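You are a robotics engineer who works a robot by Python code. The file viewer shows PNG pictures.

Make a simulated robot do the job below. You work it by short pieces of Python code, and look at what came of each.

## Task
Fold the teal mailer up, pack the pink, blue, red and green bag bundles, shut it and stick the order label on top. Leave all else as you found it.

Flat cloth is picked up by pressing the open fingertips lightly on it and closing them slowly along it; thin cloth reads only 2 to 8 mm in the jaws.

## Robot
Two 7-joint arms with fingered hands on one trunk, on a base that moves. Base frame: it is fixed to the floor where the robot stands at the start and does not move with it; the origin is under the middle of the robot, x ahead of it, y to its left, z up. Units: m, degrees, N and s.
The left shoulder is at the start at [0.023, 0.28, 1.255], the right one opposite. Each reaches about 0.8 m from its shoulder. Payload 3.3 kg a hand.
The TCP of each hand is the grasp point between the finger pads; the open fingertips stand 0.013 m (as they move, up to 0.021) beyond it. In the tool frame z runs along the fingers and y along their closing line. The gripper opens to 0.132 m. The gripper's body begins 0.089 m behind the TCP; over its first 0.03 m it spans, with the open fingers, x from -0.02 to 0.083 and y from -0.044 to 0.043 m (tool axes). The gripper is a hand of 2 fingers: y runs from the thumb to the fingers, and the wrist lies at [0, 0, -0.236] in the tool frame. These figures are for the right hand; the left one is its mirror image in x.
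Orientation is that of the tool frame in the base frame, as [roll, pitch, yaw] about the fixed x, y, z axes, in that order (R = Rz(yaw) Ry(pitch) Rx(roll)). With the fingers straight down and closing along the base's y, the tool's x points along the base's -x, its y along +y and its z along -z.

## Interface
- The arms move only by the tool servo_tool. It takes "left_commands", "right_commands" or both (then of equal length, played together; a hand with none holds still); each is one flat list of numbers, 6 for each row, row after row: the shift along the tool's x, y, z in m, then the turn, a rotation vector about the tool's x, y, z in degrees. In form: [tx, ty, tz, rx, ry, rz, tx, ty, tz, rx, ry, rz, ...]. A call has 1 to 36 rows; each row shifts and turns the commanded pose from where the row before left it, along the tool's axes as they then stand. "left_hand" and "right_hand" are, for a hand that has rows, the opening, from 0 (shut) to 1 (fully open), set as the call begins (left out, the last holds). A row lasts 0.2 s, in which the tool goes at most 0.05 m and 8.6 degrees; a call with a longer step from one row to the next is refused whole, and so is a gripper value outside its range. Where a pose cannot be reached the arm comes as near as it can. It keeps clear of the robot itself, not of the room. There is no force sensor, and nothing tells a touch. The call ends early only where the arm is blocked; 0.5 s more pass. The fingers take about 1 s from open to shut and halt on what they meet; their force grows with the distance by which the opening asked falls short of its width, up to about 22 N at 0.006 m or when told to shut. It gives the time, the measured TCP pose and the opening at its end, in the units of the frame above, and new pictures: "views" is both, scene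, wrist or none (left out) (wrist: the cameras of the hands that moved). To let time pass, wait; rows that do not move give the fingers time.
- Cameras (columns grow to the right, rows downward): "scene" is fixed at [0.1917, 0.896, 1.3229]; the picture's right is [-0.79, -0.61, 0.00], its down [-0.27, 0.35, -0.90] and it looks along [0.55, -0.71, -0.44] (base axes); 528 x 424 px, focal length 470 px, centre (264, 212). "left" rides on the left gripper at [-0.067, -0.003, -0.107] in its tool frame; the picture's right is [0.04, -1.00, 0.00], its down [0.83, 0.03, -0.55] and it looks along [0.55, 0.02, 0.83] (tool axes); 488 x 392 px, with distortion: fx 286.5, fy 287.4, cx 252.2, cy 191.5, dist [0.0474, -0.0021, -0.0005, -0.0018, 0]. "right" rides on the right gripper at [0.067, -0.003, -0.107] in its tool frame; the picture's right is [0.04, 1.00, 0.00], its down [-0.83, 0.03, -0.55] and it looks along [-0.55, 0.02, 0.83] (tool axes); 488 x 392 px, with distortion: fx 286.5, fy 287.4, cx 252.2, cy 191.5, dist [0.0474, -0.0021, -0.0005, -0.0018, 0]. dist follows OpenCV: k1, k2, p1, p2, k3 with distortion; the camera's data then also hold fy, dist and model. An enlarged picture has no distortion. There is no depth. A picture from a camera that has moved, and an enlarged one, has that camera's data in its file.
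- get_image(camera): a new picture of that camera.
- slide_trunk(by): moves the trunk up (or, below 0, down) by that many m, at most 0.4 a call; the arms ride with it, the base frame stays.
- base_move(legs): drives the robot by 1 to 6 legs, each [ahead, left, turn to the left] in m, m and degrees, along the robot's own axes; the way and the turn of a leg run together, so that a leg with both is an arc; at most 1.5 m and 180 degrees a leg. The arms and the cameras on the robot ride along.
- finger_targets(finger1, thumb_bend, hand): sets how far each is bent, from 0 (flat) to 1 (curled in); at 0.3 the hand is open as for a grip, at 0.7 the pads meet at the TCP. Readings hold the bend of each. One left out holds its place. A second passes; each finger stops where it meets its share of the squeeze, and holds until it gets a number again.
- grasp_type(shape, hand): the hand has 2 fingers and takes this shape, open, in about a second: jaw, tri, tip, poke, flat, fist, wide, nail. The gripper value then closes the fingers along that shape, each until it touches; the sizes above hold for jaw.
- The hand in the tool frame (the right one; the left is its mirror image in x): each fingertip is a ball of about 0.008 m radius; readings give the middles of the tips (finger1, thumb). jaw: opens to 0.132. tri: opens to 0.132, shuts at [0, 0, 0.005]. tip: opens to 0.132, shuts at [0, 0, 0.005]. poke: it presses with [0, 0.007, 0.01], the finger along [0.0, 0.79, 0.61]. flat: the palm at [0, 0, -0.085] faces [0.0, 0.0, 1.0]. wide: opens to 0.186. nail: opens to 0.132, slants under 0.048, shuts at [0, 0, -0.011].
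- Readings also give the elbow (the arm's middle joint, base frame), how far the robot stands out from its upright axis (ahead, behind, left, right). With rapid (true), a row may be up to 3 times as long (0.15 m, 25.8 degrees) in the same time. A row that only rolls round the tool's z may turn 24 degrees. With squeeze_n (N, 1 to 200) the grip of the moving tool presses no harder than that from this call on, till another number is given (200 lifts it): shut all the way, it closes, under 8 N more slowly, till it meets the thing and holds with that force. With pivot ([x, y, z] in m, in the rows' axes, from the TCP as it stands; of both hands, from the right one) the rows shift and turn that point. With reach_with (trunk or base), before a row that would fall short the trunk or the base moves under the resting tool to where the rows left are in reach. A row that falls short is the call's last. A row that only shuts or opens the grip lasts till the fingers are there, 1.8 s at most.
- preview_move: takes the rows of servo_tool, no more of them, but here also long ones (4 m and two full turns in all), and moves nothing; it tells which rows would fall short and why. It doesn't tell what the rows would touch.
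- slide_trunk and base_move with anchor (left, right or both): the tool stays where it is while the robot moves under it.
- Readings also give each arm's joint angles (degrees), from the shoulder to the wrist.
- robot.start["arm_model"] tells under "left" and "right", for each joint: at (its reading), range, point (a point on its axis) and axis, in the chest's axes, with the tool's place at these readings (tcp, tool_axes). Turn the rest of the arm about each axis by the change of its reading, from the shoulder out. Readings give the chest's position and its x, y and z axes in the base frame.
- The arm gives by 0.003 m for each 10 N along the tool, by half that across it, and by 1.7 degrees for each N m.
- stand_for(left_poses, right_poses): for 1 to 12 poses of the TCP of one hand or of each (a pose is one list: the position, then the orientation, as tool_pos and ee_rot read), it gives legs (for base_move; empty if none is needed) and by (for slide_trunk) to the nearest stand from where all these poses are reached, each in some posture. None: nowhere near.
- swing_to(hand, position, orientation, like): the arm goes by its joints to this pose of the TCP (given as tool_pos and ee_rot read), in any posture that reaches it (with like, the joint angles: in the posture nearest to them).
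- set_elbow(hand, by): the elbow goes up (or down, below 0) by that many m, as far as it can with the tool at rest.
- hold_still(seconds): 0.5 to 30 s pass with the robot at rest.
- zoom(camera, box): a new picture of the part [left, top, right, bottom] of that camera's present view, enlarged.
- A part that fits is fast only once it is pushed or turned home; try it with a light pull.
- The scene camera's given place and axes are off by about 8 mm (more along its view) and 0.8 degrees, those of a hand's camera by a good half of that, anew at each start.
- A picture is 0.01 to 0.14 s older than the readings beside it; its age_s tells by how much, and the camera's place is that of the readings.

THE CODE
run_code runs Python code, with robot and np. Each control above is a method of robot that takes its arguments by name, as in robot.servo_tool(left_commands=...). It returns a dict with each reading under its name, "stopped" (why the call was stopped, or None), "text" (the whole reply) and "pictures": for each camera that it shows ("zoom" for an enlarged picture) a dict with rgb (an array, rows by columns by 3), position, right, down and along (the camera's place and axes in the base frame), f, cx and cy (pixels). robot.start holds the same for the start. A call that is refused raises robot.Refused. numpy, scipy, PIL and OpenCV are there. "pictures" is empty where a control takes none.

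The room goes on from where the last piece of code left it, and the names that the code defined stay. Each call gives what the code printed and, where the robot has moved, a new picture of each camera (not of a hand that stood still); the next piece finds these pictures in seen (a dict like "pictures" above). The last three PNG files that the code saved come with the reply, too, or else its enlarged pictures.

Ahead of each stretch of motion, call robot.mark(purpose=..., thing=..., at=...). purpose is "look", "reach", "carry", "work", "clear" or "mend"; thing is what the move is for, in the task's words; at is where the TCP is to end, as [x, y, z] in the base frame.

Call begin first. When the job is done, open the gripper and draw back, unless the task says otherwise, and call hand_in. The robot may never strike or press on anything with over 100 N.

Request:
begin()

```text
The code runs in /workdir/runs/start0.
clock: 0.0
left_tool_pos: [0.3603, 0.3892, 1.0815]
left_ee_rot: [179.9, 0.0, 180.0]
left_finger_gap: 0.1316
left_shape: jaw
left_bend: [0.3, 0.3]
left_fingertips: [[0.0, 0.0739, 0.0049], [-0.0005, -0.0747, 0.0053]]
left_joint angles: [-26.4, 143.5, 20.8, 110.7, -54.0, 35.7, -124.1]
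left_elbow: [0.1582, 0.4433, 1.4551]
right_tool_pos: [0.4081, -0.0316, 1.1108]
right_ee_rot: [-179.9, -0.2, -180.0]
right_finger_gap: 0.1319
right_shape: jaw
right_bend: [0.3, 0.3]
right_fingertips: [[0.0, 0.0746, 0.0048], [-0.0002, -0.0735, 0.0047]]
right_joint angles: [125.5, -12.5, -111.7, 62.7, -80.7, 43.3, 72.1]
right_elbow: [0.2585, -0.1932, 1.4031]
trunk travel left (down, up): [-0.536, 0.225]
robot x, y, heading: [-0.0004, 0.0025, 0.2]
stands out: [0.456, 0.28, 0.522, 0.34]
chest position: [0.0079, 0.0018, 1.2536]
chest axes: [[0.9999, 0.0, -0.0163], [0.0, 1.0, -0.0018], [0.0163, 0.0018, 0.9999]]
at 0 s; pictures: scene, right, left
```

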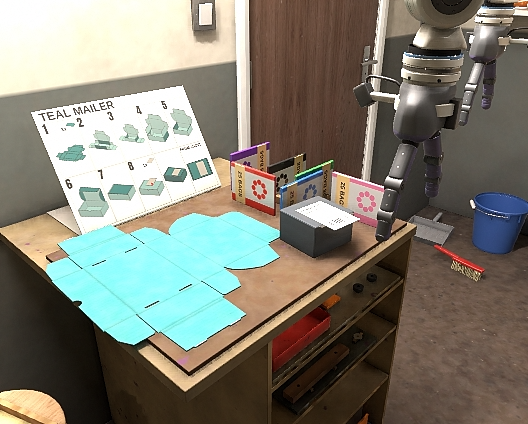

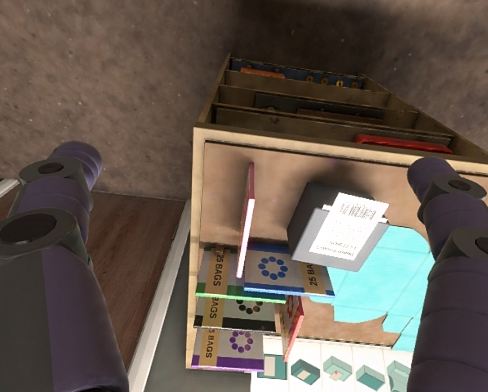

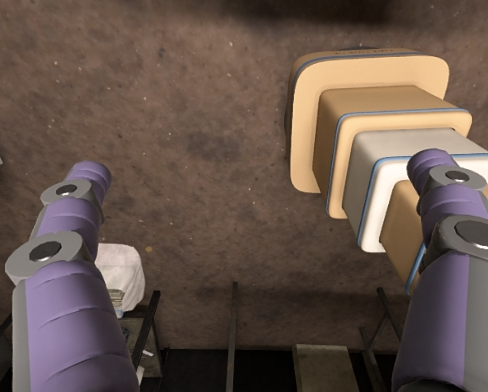

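```python
import numpy as np, cv2, json
from PIL import Image
print(robot.start.keys())
print(json.dumps(robot.start['arm_model']))
for k,v in robot.start['pictures'].items():
    print(k,{a:b for a,b in v.items() if a!='rgb'})
z=robot.zoom(camera='scene',box=[20,75,230,243])
print(z['text']); print({a:b for a,b in z['pictures']['zoom'].items() if a!='rgb'}, z['pictures']['zoom']['rgb'].shape)
z2=robot.zoom(camera='scene',box=[35,170,295,378])
z3=robot.zoom(camera='scene',box=[220,125,400,270])
```

```text
dict_keys(['stopped', 'text', 'clock', 'left_tool_pos', 'left_ee_rot', 'left_finger_gap', 'left_shape', 'left_bend', 'left_fingertips', 'left_joint angles', 'left_elbow', 'right_tool_pos', 'right_ee_rot', 'right_finger_gap', 'right_shape', 'right_bend', 'right_fingertips', 'right_joint angles', 'right_elbow', 'trunk travel left (down, up)', 'robot x, y, heading', 'stands out', 'chest position', 'chest axes', 'pictures', 'arm_model'])
{"left": {"at": [-26.36, 143.55, 20.77, 110.74, -53.97, 35.67, -124.08], "range": [[-66.0, 170.0], [-23.0, 147.0], [-147.0, 147.0], [2.0, 144.0], [-84.0, 84.0], [-115.0, 115.0], [-172.0, 172.0]], "point": [[0.0155, 0.2119, 0.0013], [0.0155, 0.278, 0.0014], [0.0465, 0.3298, 0.0646], [0.1451, 0.4425, 0.2057], [0.3116, 0.3611, 0.1305], [0.3469, 0.3843, 0.0737], [0.3479, 0.3845, 0.0187]], "axis": [[0.0, -1.0, -0.0018], [0.8976, 0.0008, -0.4407], [-0.3545, -0.5929, -0.7231], [0.0734, 0.7533, -0.6536], [-0.6616, -0.4536, -0.5971], [-0.5603, 0.8282, -0.0083], [-0.019, -0.0029, 0.9998]], "slides": [false, false, false, false, false, false, false], "tcp": [0.3514, 0.385, -0.1626], "tool_axes": [[-0.9998, 0.0, -0.019], [-0.0001, 1.0, 0.0029], [0.019, 0.0029, -0.9998]]}, "right": {"at": [125.54, -12.49, -111.73, 62.74, -80.69, 43.29, 72.14], "range":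 [[-66.0, 170.0], [-23.0, 147.0], [-147.0, 147.0], [2.0, 144.0], [-84.0, 84.0], [-115.0, 115.0], [-172.0, 172.0]], "point": [[0.0155, -0.2164, 0.0005], [0.0155, -0.2825, 0.0004], [0.0847, -0.2637, 0.0503], [0.2477, -0.1941, 0.1548], [0.3482, -0.0211, 0.1531], [0.3954, -0.0359, 0.1024], [0.3964, -0.0358, 0.0474]], "axis": [[0.0, -1.0, -0.0018], [0.5842, 0.0015, -0.8116], [0.7924, 0.2153, 0.5708], [-0.6077, 0.3601, 0.7078], [0.68, -0.2244, 0.698], [0.3065, 0.9518, 0.0073], [0.0186, 0.0017, -0.9998]], "slides": [false, false, false, false, false, false, false], "tcp": [0.3998, -0.0355, -0.1339], "tool_axes": [[-0.9998, 0.0, -0.0186], [-0.0001, 1.0, 0.0017], [0.0186, 0.0017, -0.9998]]}}
scene {'position': array([0.1917, 0.896 , 1.3229]), 'right': array([-0.7924, -0.6099,  0.    ]), 'down': array([-0.27  ,  0.3508, -0.8967]), 'along': array([ 0.5469, -0.7106, -0.4427]), 'f': 469.5, 'cx': 264.0, 'cy': 212.0, 'age_s': 0.116}
right {'position': array([ 0.3428, -0.0332,  1.2196]), 'right': array([-0.0409,  0.9992, -0.0014]), 'down': array([0.8328, 0.0349, 0.5526]), 'along': array([ 0.5521,  0.0215, -0.8335]), 'f': 286.5, 'cx': 252.2, 'cy': 191.5, 'fy': 287.4, 'dist': array([ 0.0474, -0.0021, -0.0005, -0.0018,  0.    ]), 'model': 'radial', 'age_s': 0.086}
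left {'position': array([0.4246, 0.3859, 1.1893]), 'right': array([-0.0394, -0.9993,  0.001 ]), 'down': array([-0.8326,  0.0334,  0.5528]), 'along': array([-0.5524,  0.021 , -0.8333]), 'f': 286.5, 'cx': 252.2, 'cy': 191.5, 'fy': 287.4, 'dist': array([ 0.0474, -0.0021, -0.0005, -0.0018,  0.    ]), 'model': 'radial', 'age_s': 0.116}
2.51 times; it has an f, cx and cy of its own
{'position': array([0.1917, 0.896 , 1.3229]), 'right': array([-0.7924, -0.6099,  0.    ]), 'down': array([-0.27  ,  0.3508, -0.8967]), 'along': array([ 0.5469, -0.7106, -0.4427]), 'f': 1180.5, 'cx': 613.5, 'cy': 345.3, 'age_s': 0.116} (424, 528, 3)
at 0 s; pictures: 002_zoom.png, 003_zoom.png, 004_zoom.png
```

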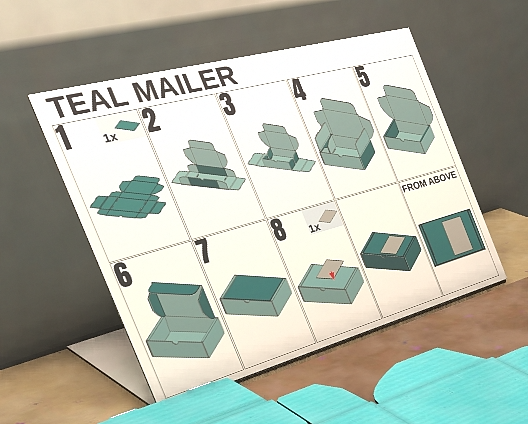

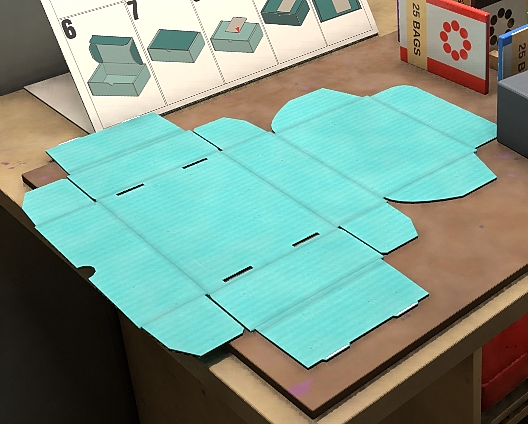

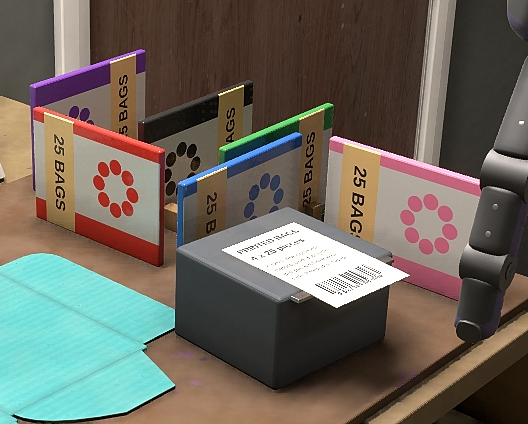

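```python
def zs(cam,box,name,scale=2):
    z=robot.zoom(camera=cam,box=box)['pictures']['zoom']
    im=cv2.resize(z['rgb'],None,fx=scale,fy=scale,interpolation=cv2.INTER_CUBIC)
    Image.fromarray(im).save(name)
    return z
zs('scene',[45,105,133,176],'a.png')
zs('scene',[110,95,198,166],'b.png')
zs('scene',[70,150,158,221],'c.png')
```

```text
at 0 s; pictures: a.png, b.png, c.png
```

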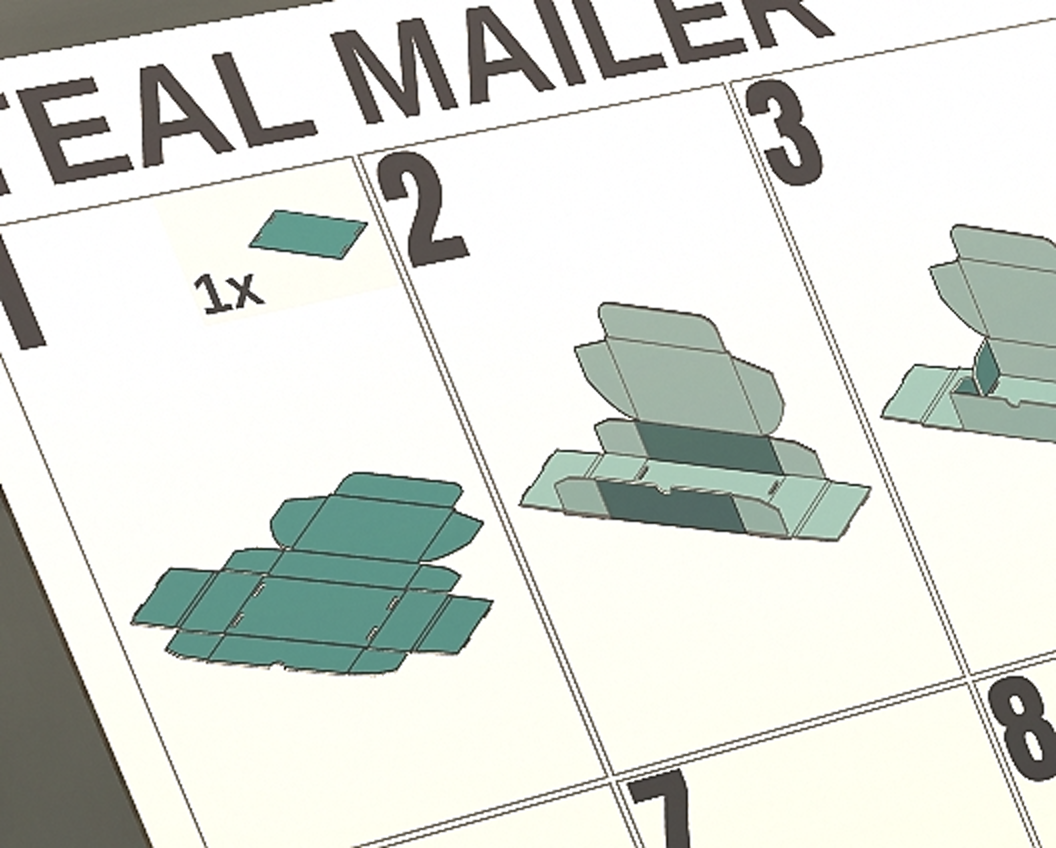

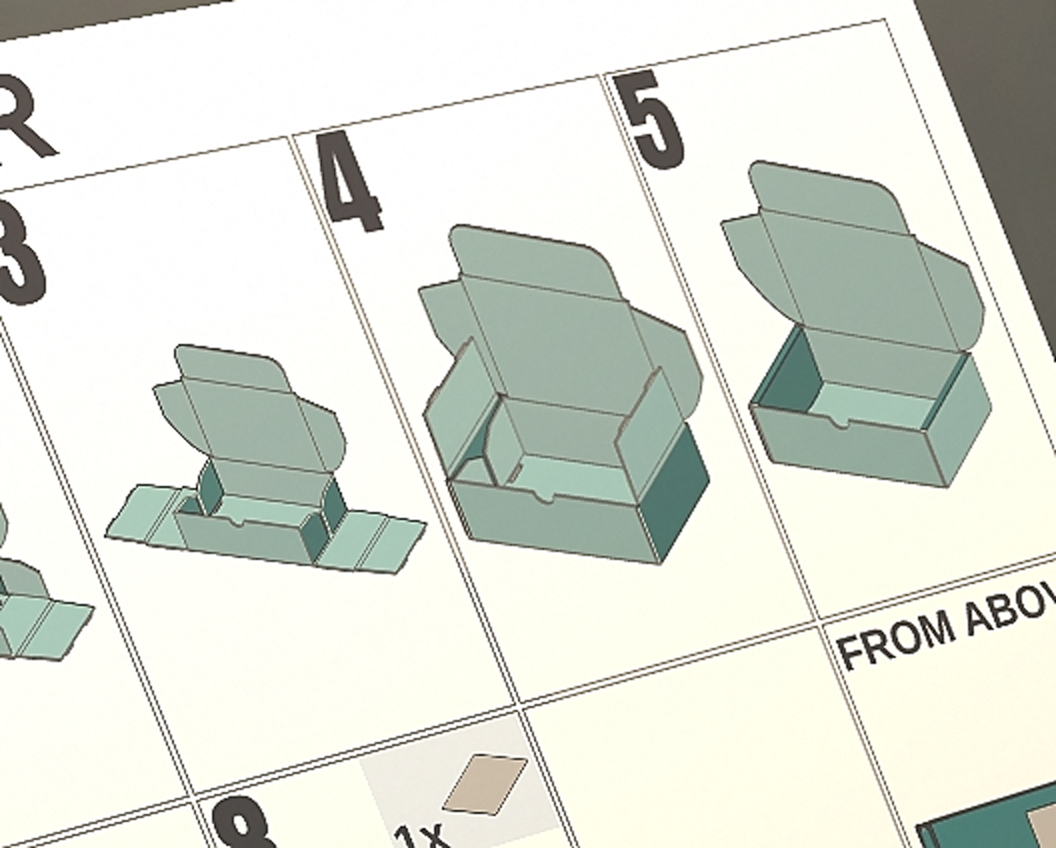

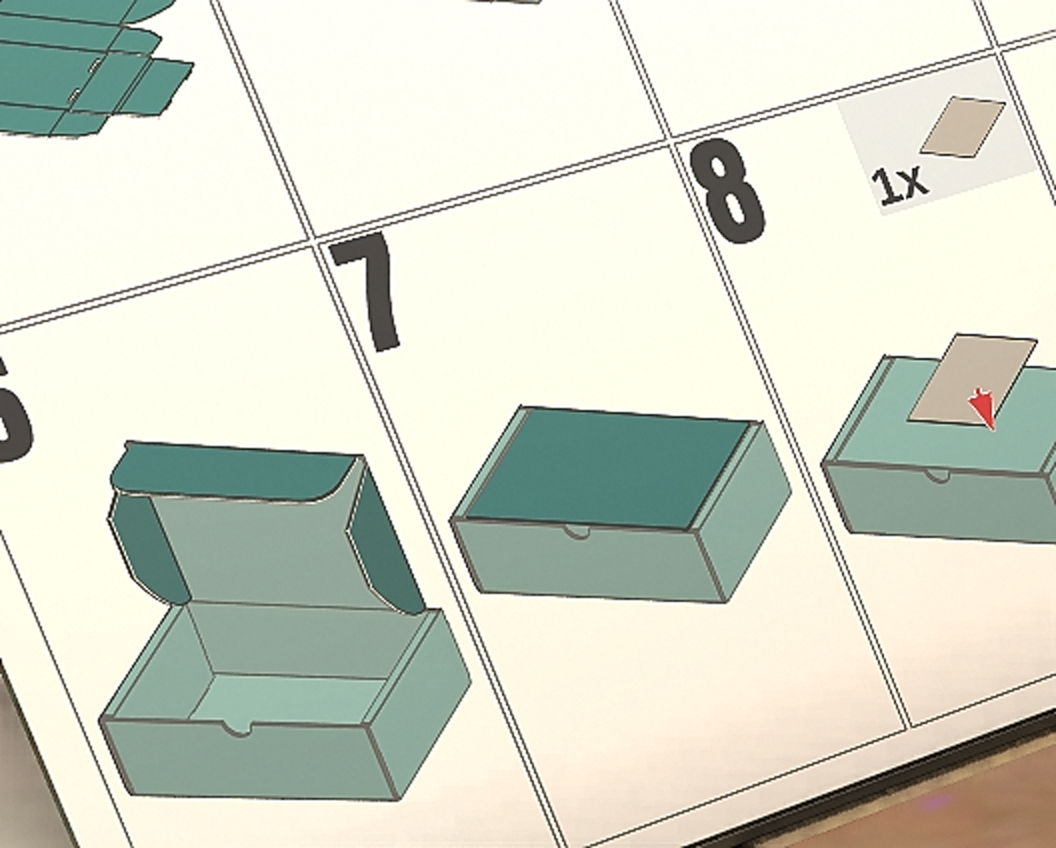

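```python
zs('scene',[135,135,223,206],'a.png')
zs('right',[180,130,440,339],'b.png')
zs('right',[180,230,380,391],'c.png')
```

```text
at 0 s; pictures: a.png, b.png, c.png
```

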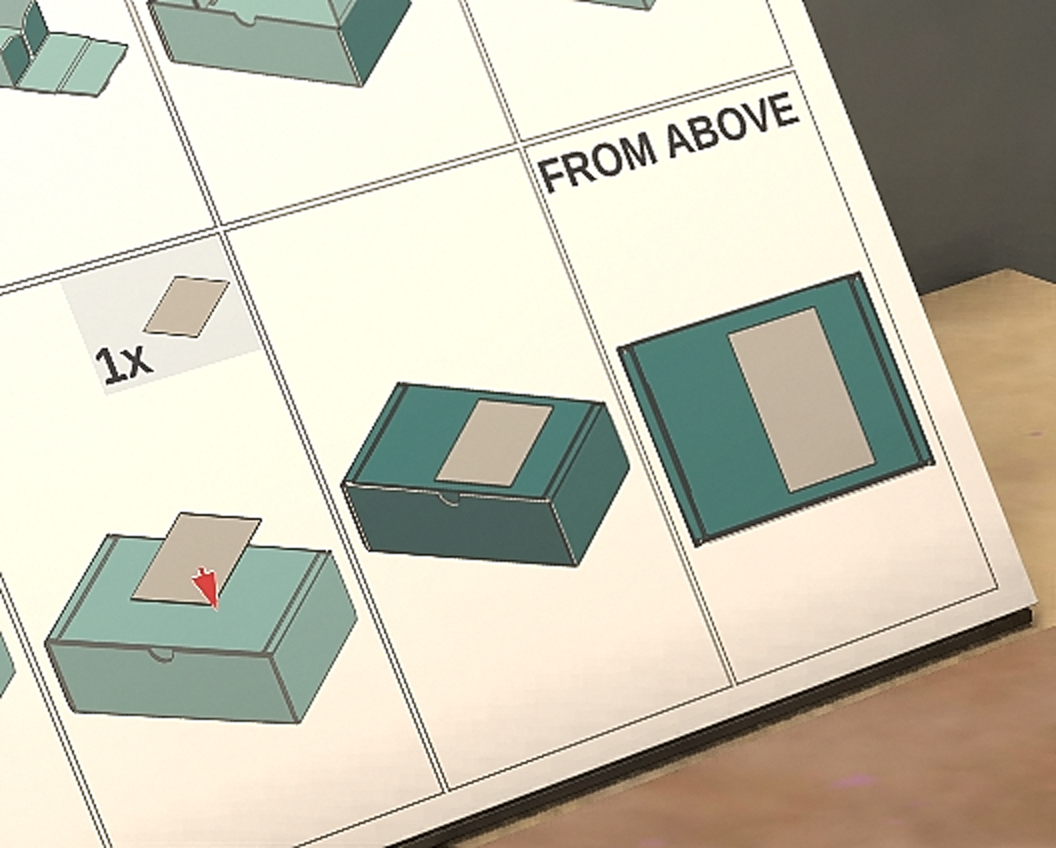

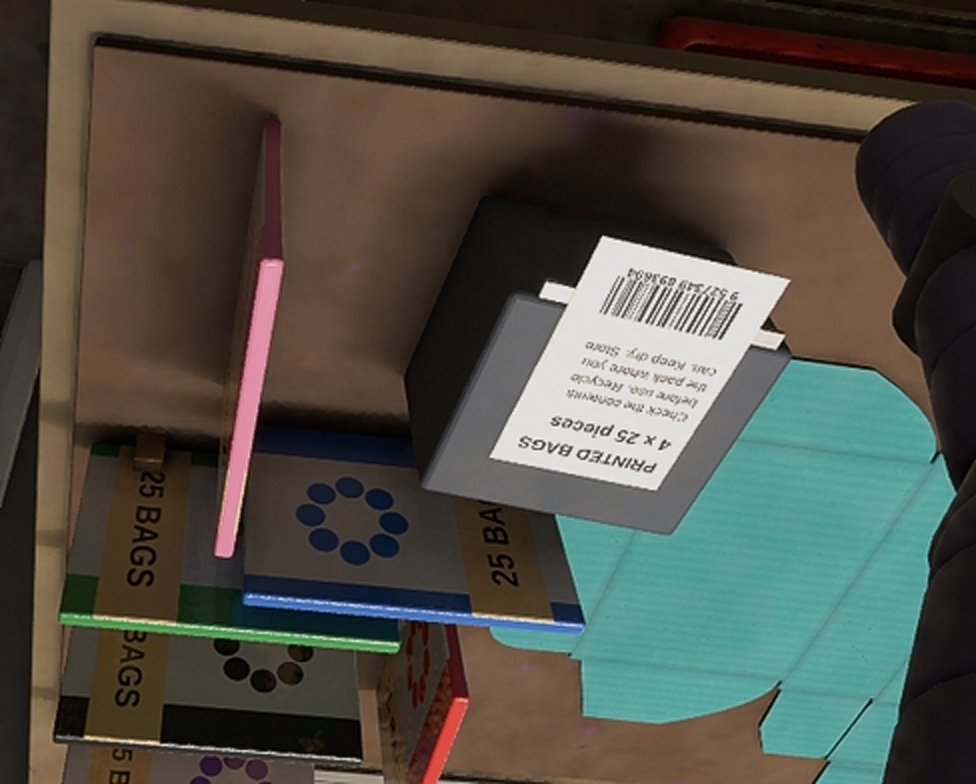

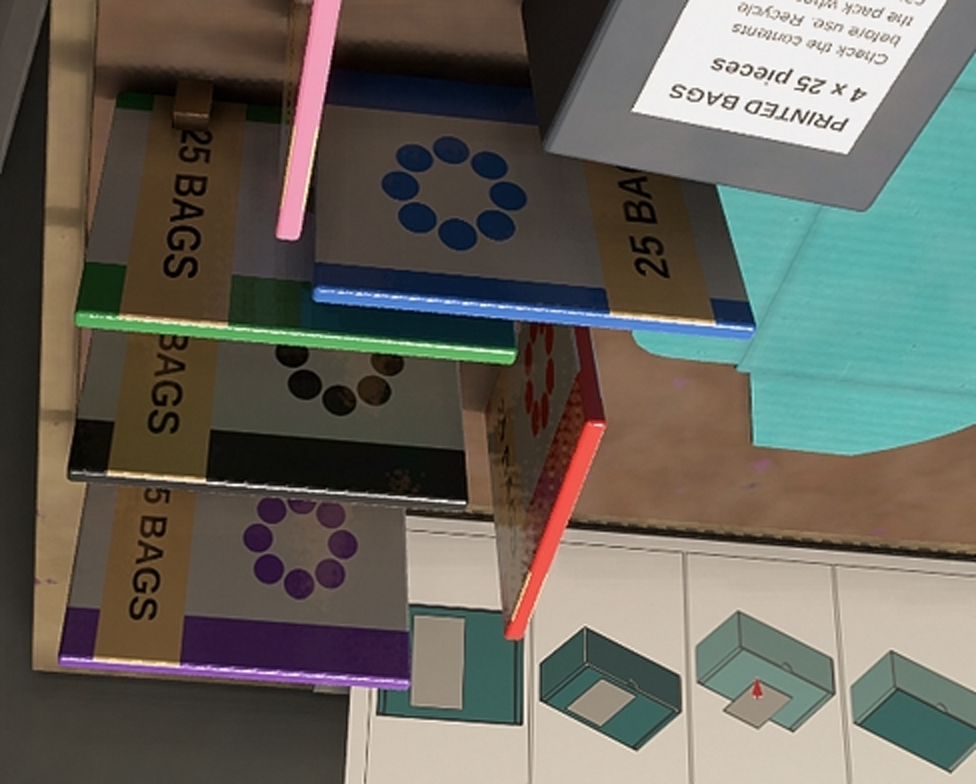

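```python
from scipy.spatial.transform import Rotation as Rot
np.set_printoptions(precision=4,suppress=True,linewidth=150)
def ray(c,u,v):
    if 'dist' in c and c.get('dist') is not None:
        K=np.array([[c['f'],0,c['cx']],[0,c.get('fy',c['f']),c['cy']],[0,0,1]])
        p=cv2.undistortPoints(np.array([[[u,v]]],float),K,np.array(c['dist']))[0,0]
    else:
        p=[(u-c['cx'])/c['f'],(v-c['cy'])/c.get('fy',c['f'])]
    d=np.array(c['along'])+p[0]*np.array(c['right'])+p[1]*np.array(c['down'])
    return np.array(c['position']),d/np.linalg.norm(d)
def onz(c,u,v,z):
    o,d=ray(c,u,v); return o+d*(z-o[2])/d[2]
def proj(c,P):
    P=np.atleast_2d(P)-np.array(c['position'])
    X=np.stack([P@c['right'],P@c['down'],P@c['along']],1)
    K=np.array([[c['f'],0,c['cx']],[0,c.get('fy',c['f']),c['cy']],[0,0,1]],float)
    D=np.array(c['dist']) if c.get('dist') is not None else np.zeros(5)
    return cv2.projectPoints(X,np.zeros(3),np.zeros(3),K,D)[0][:,0,:]
def tri(*obs):
    A=np.zeros((3,3));b=np.zeros(3);rs=[]
    for c,u,v in obs:
        o,d=ray(c,u,v);M=np.eye(3)-np.outer(d,d);A+=M;b+=M@o;rs.append((o,M))
    p=np.linalg.solve(A,b)
    return p,[round(float(np.linalg.norm(M@(p-o))),4) for o,M in rs]
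def zs(cam,box,name=None,scale=2):
    z=robot.zoom(camera=cam,box=box)['pictures']['zoom']
    im=cv2.resize(z['rgb'],None,fx=scale,fy=scale,interpolation=cv2.INTER_CUBIC)
    c=dict(z); c['rgb']=im; c['f']=z['f']*scale; c['cx']=z['cx']*scale; c['cy']=z['cy']*scale
    if 'fy' in z: c['fy']=z['fy']*scale
    if name: Image.fromarray(im).save(name)
    return c
S1=zs('scene',[220,125,400,270],'a.png')
R1=zs('right',[180,130,440,339],'b.png')
S2=zs('scene',[35,185,295,393],'c.png')
print({a:b for a,b in R1.items() if a!='rgb'})
```

```text
{'position': array([ 0.3428, -0.0332,  1.2196]), 'right': array([-0.0409,  0.9992, -0.0014]), 'down': array([0.8328, 0.0349, 0.5526]), 'along': array([ 0.5521,  0.0215, -0.8335]), 'f': 1087.8, 'cx': 273.6, 'cy': 231.6, 'age_s': 0.086}
at 0 s; pictures: a.png, b.png, c.png
```

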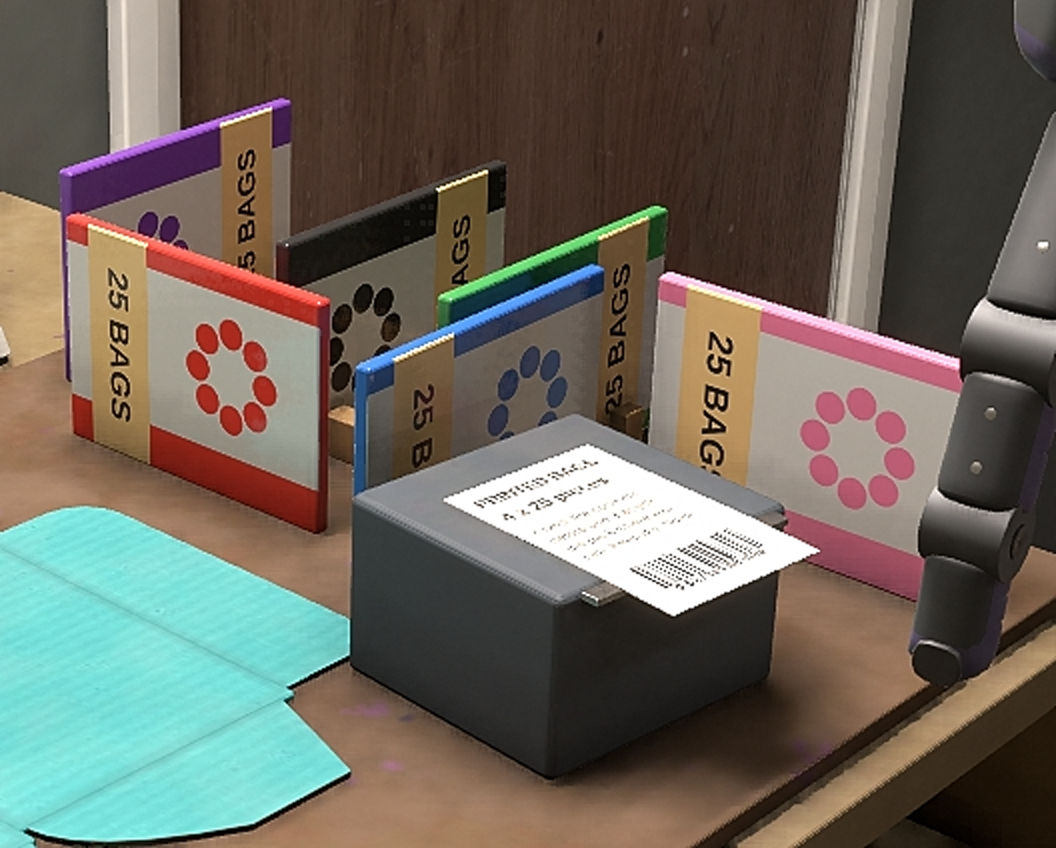

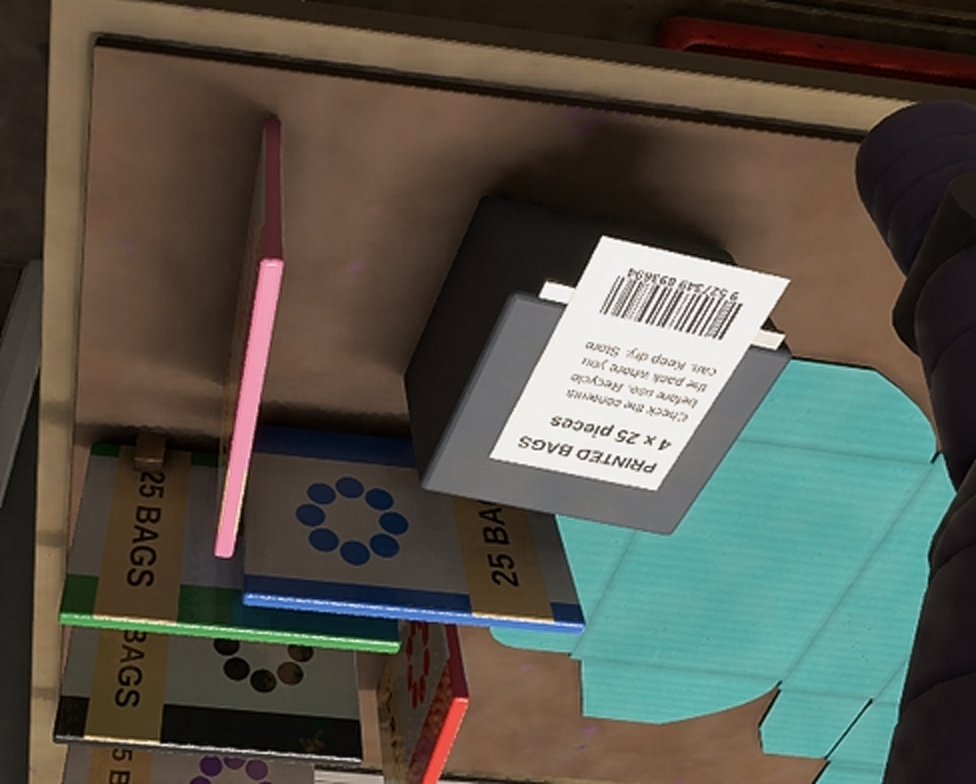

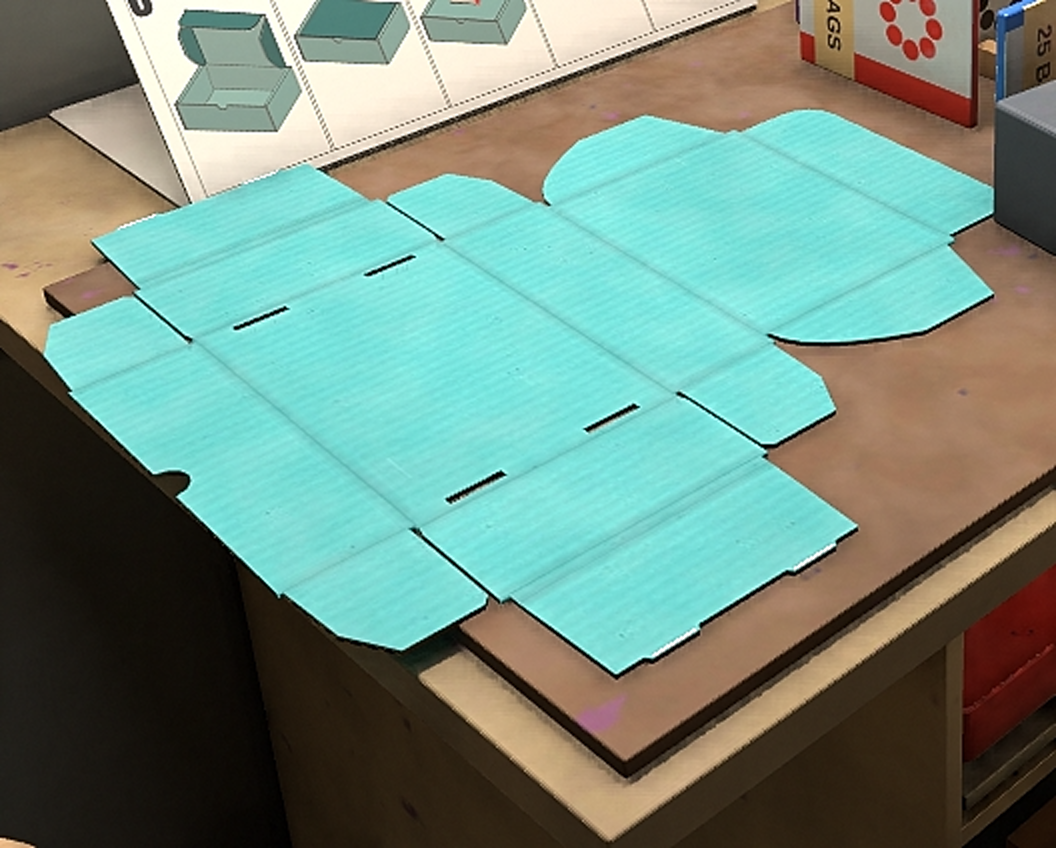

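```python
pts={
'label far +y':((443,497),(657,490)),
'label far -y':((589,446),(490,459)),
'label near -y':((820,551),(603,236)),
'label near +y':((672,615),(790,279)),
'pink far top':((667,274),(224,555)),
'blue -y top':((598,267),(246,600)),
'blue +y top':((362,368),(583,628)),
'green -y top':((661,208),(62,620)),
'green +y top':((443,297),(398,650)),
'red near top':((324,299),(461,701)),
'black -y':((500,162),(55,741)),
'black +y':((281,245),(360,758)),
}
for k,(a,b) in pts.items():
    print(k,*tri((S1,*a),(R1,*b)))
for k,(a,b) in {'lid far corner':((733,131),(582,657)),'dust far':((648,116),(584,716)),'lid hinge far':((549,203),(779,685)),'ear':((447,175),(762,752)),'base corner':((442,239),(870,702)),'lid hinge near':((771,337),(936,457))}.items():
    print(k,*tri((S2,*a),(R1,*b)))
```

```text
label far +y [0.6864 0.1461 0.8877] [0.0026, 0.0026]
label far -y [0.671  0.0716 0.886 ] [0.0037, 0.0037]
label near -y [0.5598 0.097  0.8843] [0.0017, 0.0017]
label near +y [0.5761 0.1715 0.8852] [0.0013, 0.0013]
pink far top [ 0.7031 -0.0394  0.9139] [0.0038, 0.0038]
blue -y top [ 0.7302 -0.0295  0.9142] [0.0044, 0.0044]
blue +y top [0.7431 0.1186 0.9153] [0.0035, 0.0035]
green -y top [ 0.7468 -0.1093  0.9138] [0.0049, 0.0049]
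green +y top [0.7606 0.0391 0.9153] [0.0043, 0.0043]
red near top [0.7956 0.0719 0.9164] [0.0043, 0.0043]
black -y [ 0.8362 -0.1182  0.9146] [0.0058, 0.0058]
black +y [0.8487 0.0297 0.9141] [0.004, 0.004]
lid far corner [0.8981 0.1719 0.8182] [0.0044, 0.0044]
dust far [0.9562 0.1849 0.817 ] [0.0058, 0.0058]
lid hinge far [0.9201 0.2965 0.8176] [0.0049, 0.0049]
ear [0.9925 0.3076 0.8165] [0.0051, 0.0051]
base corner [0.9356 0.3579 0.8174] [0.0047, 0.0047]
lid hinge near [0.7322 0.3228 0.8156] [0.0024, 0.0024]
at 0 s; pictures: none, as the robot has not moved
```

```python
def ortho(c,x0,x1,y0,y1,z,res=0.001,name=None,grid=0.05):
    xs=np.arange(x1,x0,-res); ys=np.arange(y1,y0,-res)
    X,Y=np.meshgrid(xs,ys,indexing='ij')
    P=np.stack([X.ravel(),Y.ravel(),np.full(X.size,z)],1)
    Pc=P-c['position']
    Xc=np.stack([Pc@c['right'],Pc@c['down'],Pc@c['along']],1)
    x=Xc[:,0]/Xc[:,2];y=Xc[:,1]/Xc[:,2]
    if c.get('dist') is not None:
        k1,k2,p1,p2,k3=c['dist'];r2=x*x+y*y;g=1+k1*r2+k2*r2*r2
        x,y=x*g+2*p1*x*y+p2*(r2+2*x*x),y*g+p1*(r2+2*y*y)+2*p2*x*y
    u=(x*c['f']+c['cx']-0.5).reshape(X.shape).astype(np.float32);v=(y*c.get('fy',c['f'])+c['cy']-0.5).reshape(X.shape).astype(np.float32)
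    im=cv2.remap(c['rgb'],u,v,cv2.INTER_CUBIC)
    if grid:
        for gx in np.arange(np.ceil(x0/grid)*grid,x1,grid):
            r=int(round((x1-gx)/res)); cv2.line(im,(0,r),(12,r),(255,255,0),1); cv2.putText(im,'%.2f'%gx,(14,r+4),0,0.4,(255,255,0),1)
            for gy in np.arange(np.ceil(y0/grid)*grid,y1,grid):
                cc=int(round((y1-gy)/res)); cv2.circle(im,(cc,r),1,(255,0,0),-1)
        for gy in np.arange(np.ceil(y0/grid)*grid,y1,grid):
            cc=int(round((y1-gy)/res)); cv2.line(im,(cc,0),(cc,12),(255,255,0),1); cv2.putText(im,'%.2f'%gy,(cc-14,24),0,0.4,(255,255,0),1)
    if name: Image.fromarray(im).save(name)
    return im
sc=robot.get_image(camera='scene')['pictures']['scene']
ortho(sc,0.45,1.3,-0.25,0.75,0.817,0.001,'a.png');
ortho(S2,0.55,1.15,0.05,0.65,0.817,0.0006,'b.png');
P={'base FL(near,+y)':(416,529),'base near,-y':(679,394),'base far,-y':(442,239),'base far,+y':(190,341),
'front top near':(281,596),'front top far':(70,393),'lidhinge near':(771,337),'lidhinge far':(549,203),'lid front near':(950,240),'lid front far':(733,131),
'near outer top +y':(500,601),'near outer top -y':(765,455),'near inner tip +y':(618,674),'near inner tip -y':(857,527),'far inner +y':(92,242),'far inner -y':(311,165),
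'slot n1a':(447,500),'slot n1b':(504,473),'slot n2a':(585,430),'slot n2b':(637,405),'slot f1a':(234,328),'slot f1b':(288,309),'slot f2a':(365,274),'slot f2b':(414,257),
'ear tip fn':(486,603),'ear fn 2':(402,650),'ear fn 3':(340,638),'ear bn':(768,447),'ear bn2':(835,410),'ear bn3':(822,376),'dust n':(993,295),'dust n2':(928,329),'board corner':(626,762),'board far corner':(44,289),'table corner':(612,840)}
for k,v in P.items(): print(k,onz(S2,*v,0.817))
```

```text
base FL(near,+y) [0.7468 0.5245 0.817 ]
base near,-y [0.7288 0.3878 0.817 ]
base far,-y [0.9278 0.3617 0.817 ]
base far,+y [0.9466 0.4995 0.817 ]
front top near [0.7559 0.5838 0.817 ]
front top far [0.9519 0.5585 0.817 ]
lidhinge near [0.7272 0.3262 0.817 ]
lidhinge far [0.9125 0.3006 0.817 ]
lid front near [0.7148 0.1991 0.817 ]
lid front far [0.8923 0.1753 0.817 ]
near outer top +y [0.685  0.5329 0.817 ]
near outer top -y [0.6661 0.3983 0.817 ]
near inner tip +y [0.6186 0.5332 0.817 ]
near inner tip -y [0.6026 0.4119 0.817 ]
far inner +y [1.0712 0.4761 0.817 ]
far inner -y [1.0527 0.3526 0.817 ]
slot n1a [0.7518 0.5041 0.817 ]
slot n1b [0.747  0.4768 0.817 ]
slot n2a [0.7424 0.4336 0.817 ]
slot n2b [0.7378 0.4058 0.817 ]
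slot f1a [0.9398 0.4798 0.817 ]
slot f1b [0.9336 0.4532 0.817 ]
slot f2a [0.9308 0.4089 0.817 ]
slot f2b [0.9246 0.3827 0.817 ]
ear tip fn [0.6884 0.5371 0.817 ]
ear fn 2 [0.6932 0.5743 0.817 ]
ear fn 3 [0.7174 0.5846 0.817 ]
ear bn [0.669  0.3931 0.817 ]
ear bn2 [0.6637 0.3536 0.817 ]
ear bn3 [0.6861 0.3365 0.817 ]
dust n [0.6647 0.2297 0.817 ]
dust n2 [0.6714 0.2743 0.817 ]
board corner [0.5843 0.5624 0.817 ]
board far corner [1.0471 0.5168 0.817 ]
table corner [0.5626 0.5901 0.817 ]
at 0 s; pictures: a.png, b.png
```

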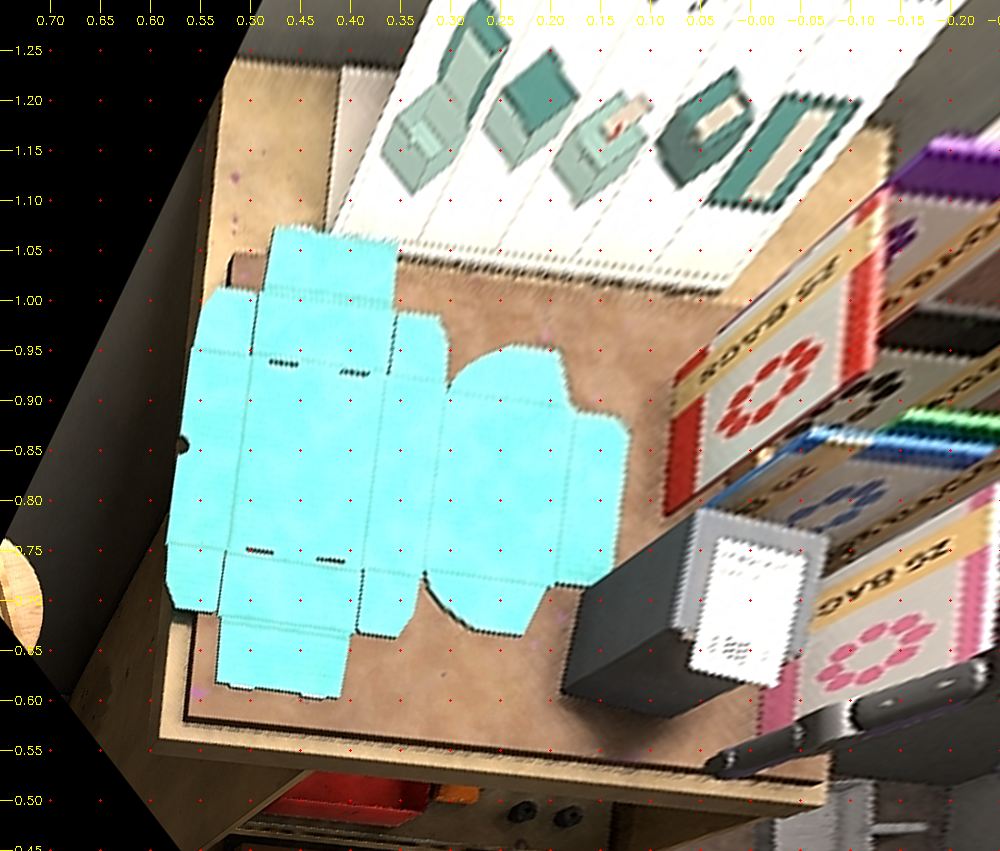

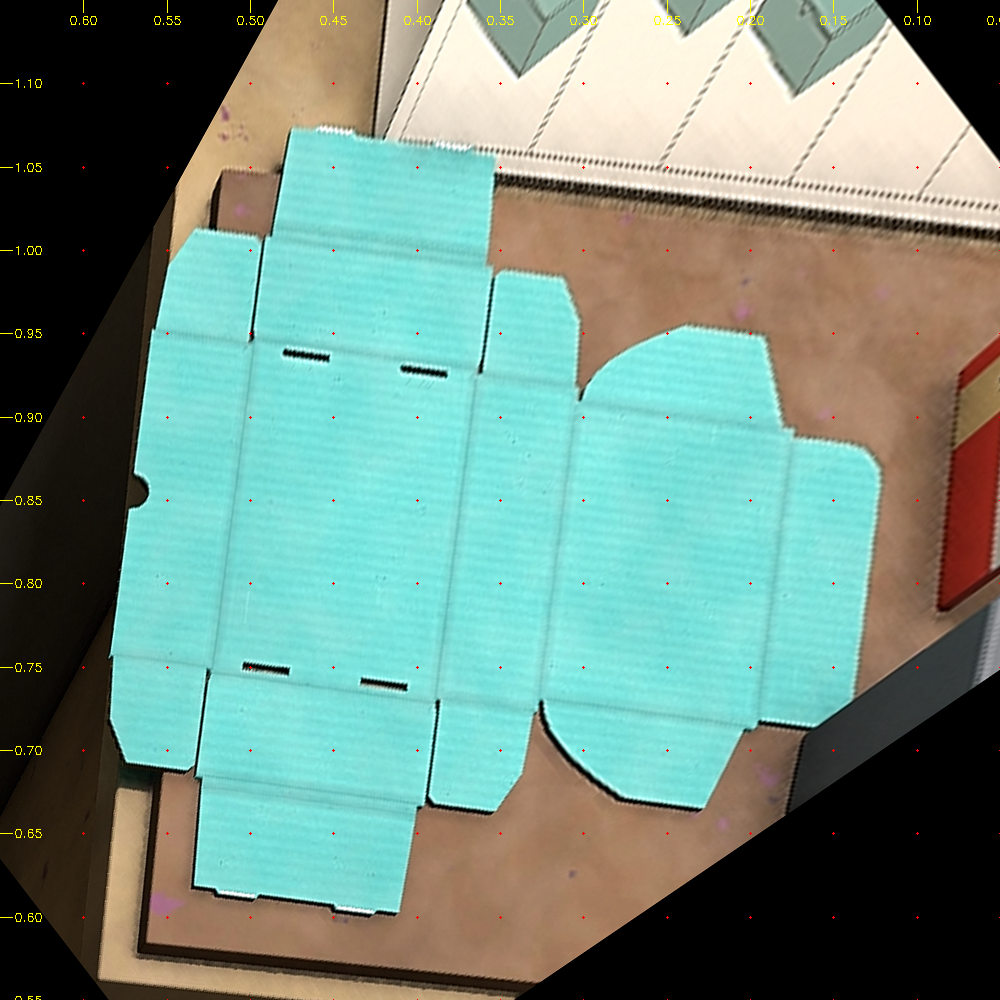

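```python
H1=zs('scene',[290,0,528,250],'a.png')
H2=zs('scene',[0,212,264,424],'b.png')
H3=zs('left',[0,0,488,392],'c.png')
print(robot.start['text'])
```

```text
clock: 0.0
left_tool_pos: [0.3603, 0.3892, 1.0815]
left_ee_rot: [179.9, 0.0, 180.0]
left_finger_gap: 0.1316
left_shape: jaw
left_bend: [0.3, 0.3]
left_fingertips: [[0.0, 0.0739, 0.0049], [-0.0005, -0.0747, 0.0053]]
left_joint angles: [-26.4, 143.5, 20.8, 110.7, -54.0, 35.7, -124.1]
left_elbow: [0.1582, 0.4433, 1.4551]
right_tool_pos: [0.4081, -0.0316, 1.1108]
right_ee_rot: [-179.9, -0.2, -180.0]
right_finger_gap: 0.1319
right_shape: jaw
right_bend: [0.3, 0.3]
right_fingertips: [[0.0, 0.0746, 0.0048], [-0.0002, -0.0735, 0.0047]]
right_joint angles: [125.5, -12.5, -111.7, 62.7, -80.7, 43.3, 72.1]
right_elbow: [0.2585, -0.1932, 1.4031]
trunk travel left (down, up): [-0.536, 0.225]
robot x, y, heading: [-0.0004, 0.0025, 0.2]
stands out: [0.456, 0.28, 0.522, 0.34]
chest position: [0.0079, 0.0018, 1.2536]
chest axes: [[0.9999, 0.0, -0.0163], [0.0, 1.0, -0.0018], [0.0163, 0.0018, 0.9999]]
at 0 s; pictures: a.png, b.png, c.png
```

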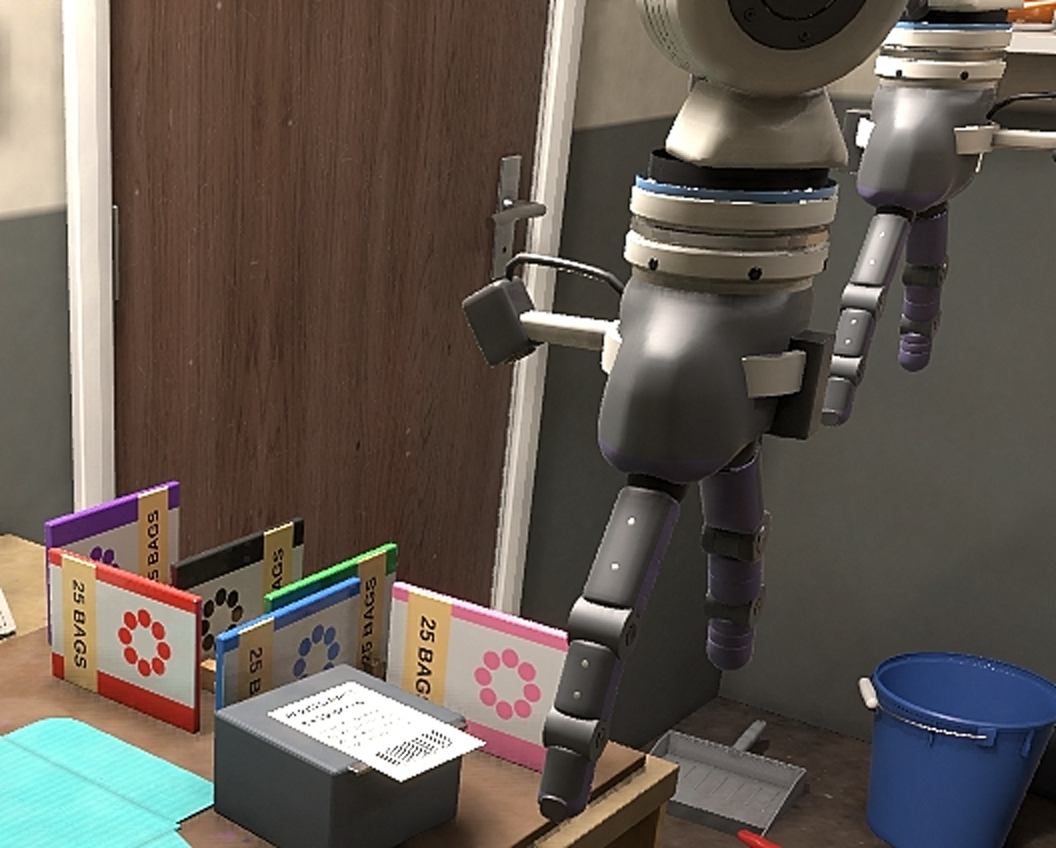

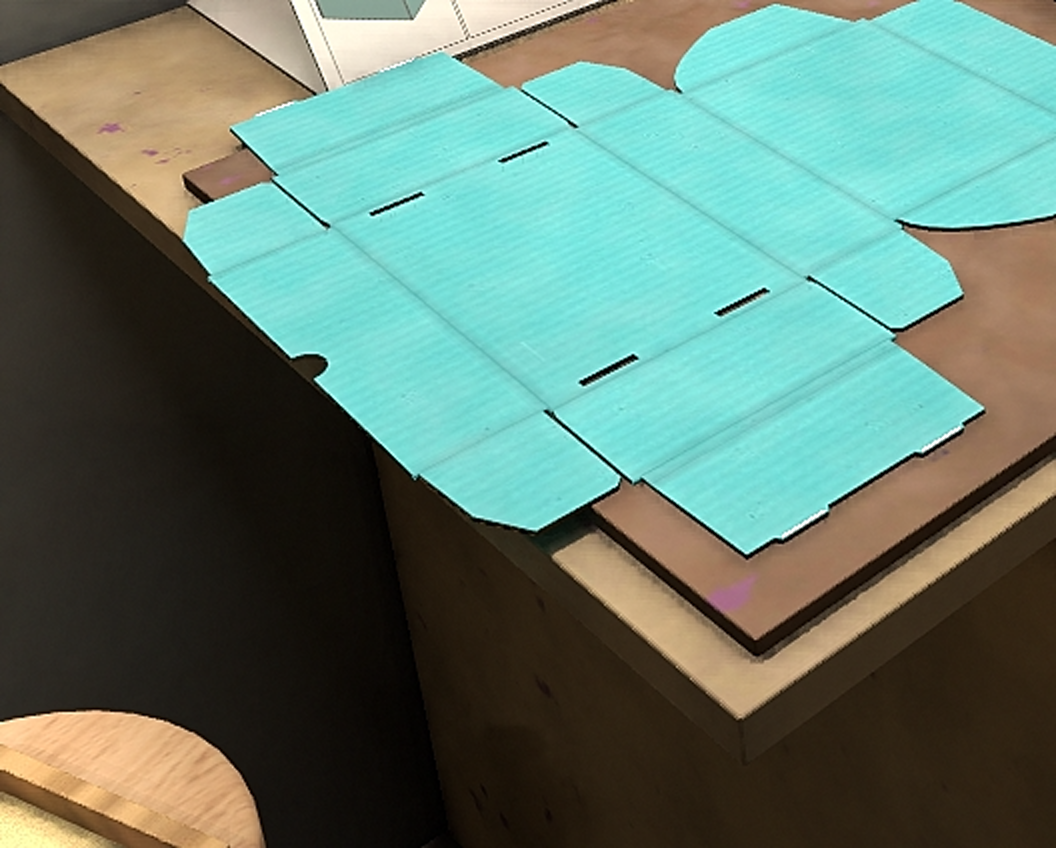

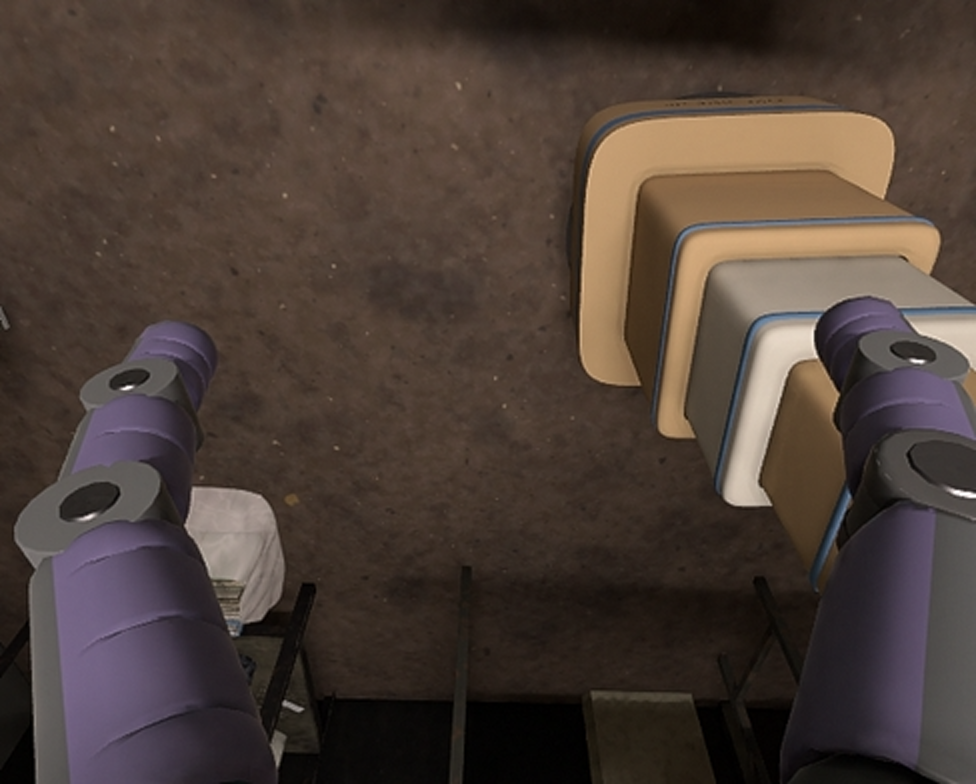

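```python
st=robot.start
def RM(e): return Rot.from_euler('xyz',e,degrees=True).as_matrix()
def EU(R): return Rot.from_matrix(R).as_euler('xyz',degrees=True)
def pose(st,h): return np.array(st[h+'_tool_pos']),RM(st[h+'_ee_rot'])
def tips(st,h):
    p,R=pose(st,h); return np.array([p+R@np.array(t) for t in st[h+'_fingertips']])
for h in ['left','right']:
    print(h,tips(st,h),proj(H1,tips(st,h)))
print(proj(H3,tips(st,'left')))
AM=robot.start['arm_model']
def fk(h,q,full=False):
    m=AM[h];R=np.eye(3);t=np.zeros(3);pts=[];axs=[]
    for i in range(7):
        a=np.array(m['axis'][i]);p=np.array(m['point'][i])
        pts.append(R@p+t);axs.append(R@a)
        Ri=Rot.from_rotvec(a/np.linalg.norm(a)*np.radians(q[i]-m['at'][i])).as_matrix()
        t=t+R@(p-Ri@p);R=R@Ri
    P=R@np.array(m['tcp'])+t;Rt=R@np.array(m['tool_axes']).T
    return (P,Rt,np.array(pts),np.array(axs)) if full else (P,Rt)
for h in ['left','right']:
    P,Rt,pts_,axs=fk(h,[0,0,0,0,0,0,0],True); print(h,P,Rt,pts_,axs,sep='\n')
for z in [0.45,0.6]: print('stool',onz(H2,100,712,z),onz(H2,260,830,z))
for z in [0.0,0.1,0.2,0.3]: print('base',z,onz(H3,740,97,z),onz(H3,600,125,z),onz(H3,890,125,z),onz(H3,585,375,z),onz(H3,570,260,z))
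print('printer bottom',onz(S1,553,778,0.815),onz(S1,351,668,0.815),onz(S1,769,680,0.815))
print('table',onz(H2,740,718,0.803),onz(H2,0,68,0.803),onz(H2,1056,474,0.803),'board',onz(H2,757,640,0.815),onz(H2,183,175,0.815),onz(H2,1056,437,0.815))
zs('scene',[165,335,215,385],'a.png')
```

```text
left [[0.3603 0.4631 1.0767]
 [0.3608 0.3145 1.0761]] [[568.835  792.3231]
 [732.0474 645.8809]]
right [[ 0.4081  0.043   1.1059]
 [ 0.4083 -0.1051  1.1062]] [[837.5467 402.7481]
 [915.7424 348.6839]]
[[166.6441 355.0284]
 [838.651  328.1345]]
left
[ 0.0184  0.2794 -0.7949]
[[ 0.0001  1.      0.0036]
 [ 1.     -0.0001  0.0017]
 [ 0.0017  0.0036 -1.    ]]
[[ 0.0155  0.2119  0.0013]
 [ 0.0155  0.278   0.0014]
 [ 0.0158  0.2782 -0.086 ]
 [ 0.0449  0.2786 -0.2897]
 [ 0.0173  0.2789 -0.4878]
 [ 0.0176  0.2791 -0.5586]
 [ 0.0178  0.2792 -0.6136]]
[[ 0.     -1.     -0.0018]
 [ 0.9999  0.      0.0037]
 [-0.0037 -0.0017  1.    ]
 [-0.0001 -1.     -0.0018]
 [ 1.     -0.0001  0.0036]
 [-0.0001 -1.     -0.0017]
 [-0.0036 -0.0017  1.    ]]
right
[ 0.0184 -0.281  -0.796 ]
[[ 0.0001  1.      0.0035]
 [ 1.     -0.0001  0.0019]
 [ 0.0019  0.0035 -1.    ]]
[[ 0.0155 -0.2164  0.0005]
 [ 0.0155 -0.2825  0.0004]
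 [ 0.0159 -0.2823 -0.087 ]
 [ 0.045  -0.2819 -0.2907]
 [ 0.0173 -0.2816 -0.4888]
 [ 0.0176 -0.2815 -0.5597]
 [ 0.0178 -0.2814 -0.6147]]
[[ 0.     -1.     -0.0018]
 [-1.      0.     -0.0036]
 [ 0.0036  0.0019 -1.    ]
 [-0.0001 -1.     -0.0019]
 [-1.      0.0001 -0.0036]
 [-0.     -1.     -0.002 ]
 [ 0.0035  0.0019 -1.    ]]
stool [1.1374 0.5981 0.45  ] [0.986  0.5869 0.45  ]
stool [0.9749 0.6493 0.6   ] [0.8495 0.6401 0.6   ]
base 0.0 [ 0.2486 -0.0483  0.    ] [0.2108 0.2067 0.    ] [ 0.1891 -0.3401 -0.    ] [-0.3505  0.2128  0.    ] [-0.0558  0.2564  0.    ]
base 0.1 [ 0.2634 -0.0118  0.1   ] [0.2287 0.2218 0.1   ] [ 0.2089 -0.2791  0.1   ] [-0.2853  0.2274  0.1   ] [-0.0154  0.2673  0.1   ]
base 0.2 [0.2782 0.0247 0.2   ] [0.2467 0.2369 0.2   ] [ 0.2287 -0.218   0.2   ] [-0.2201  0.2419  0.2   ] [0.025  0.2782 0.2   ]
base 0.3 [0.293  0.0612 0.3   ] [0.2647 0.2519 0.3   ] [ 0.2485 -0.157   0.3   ] [-0.155   0.2565  0.3   ] [0.0654 0.2891 0.3   ]
printer bottom [0.6086 0.1862 0.815 ] [0.7099 0.1663 0.815 ] [0.5817 0.079  0.815 ]
table [0.5736 0.5824 0.803 ] [1.2669 0.5076 0.803 ] [0.5637 0.4126 0.803 ] board [0.5861 0.5607 0.815 ] [1.0507 0.5154 0.815 ] [0.5692 0.4056 0.815 ]
at 0 s; pictures: a.png
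```

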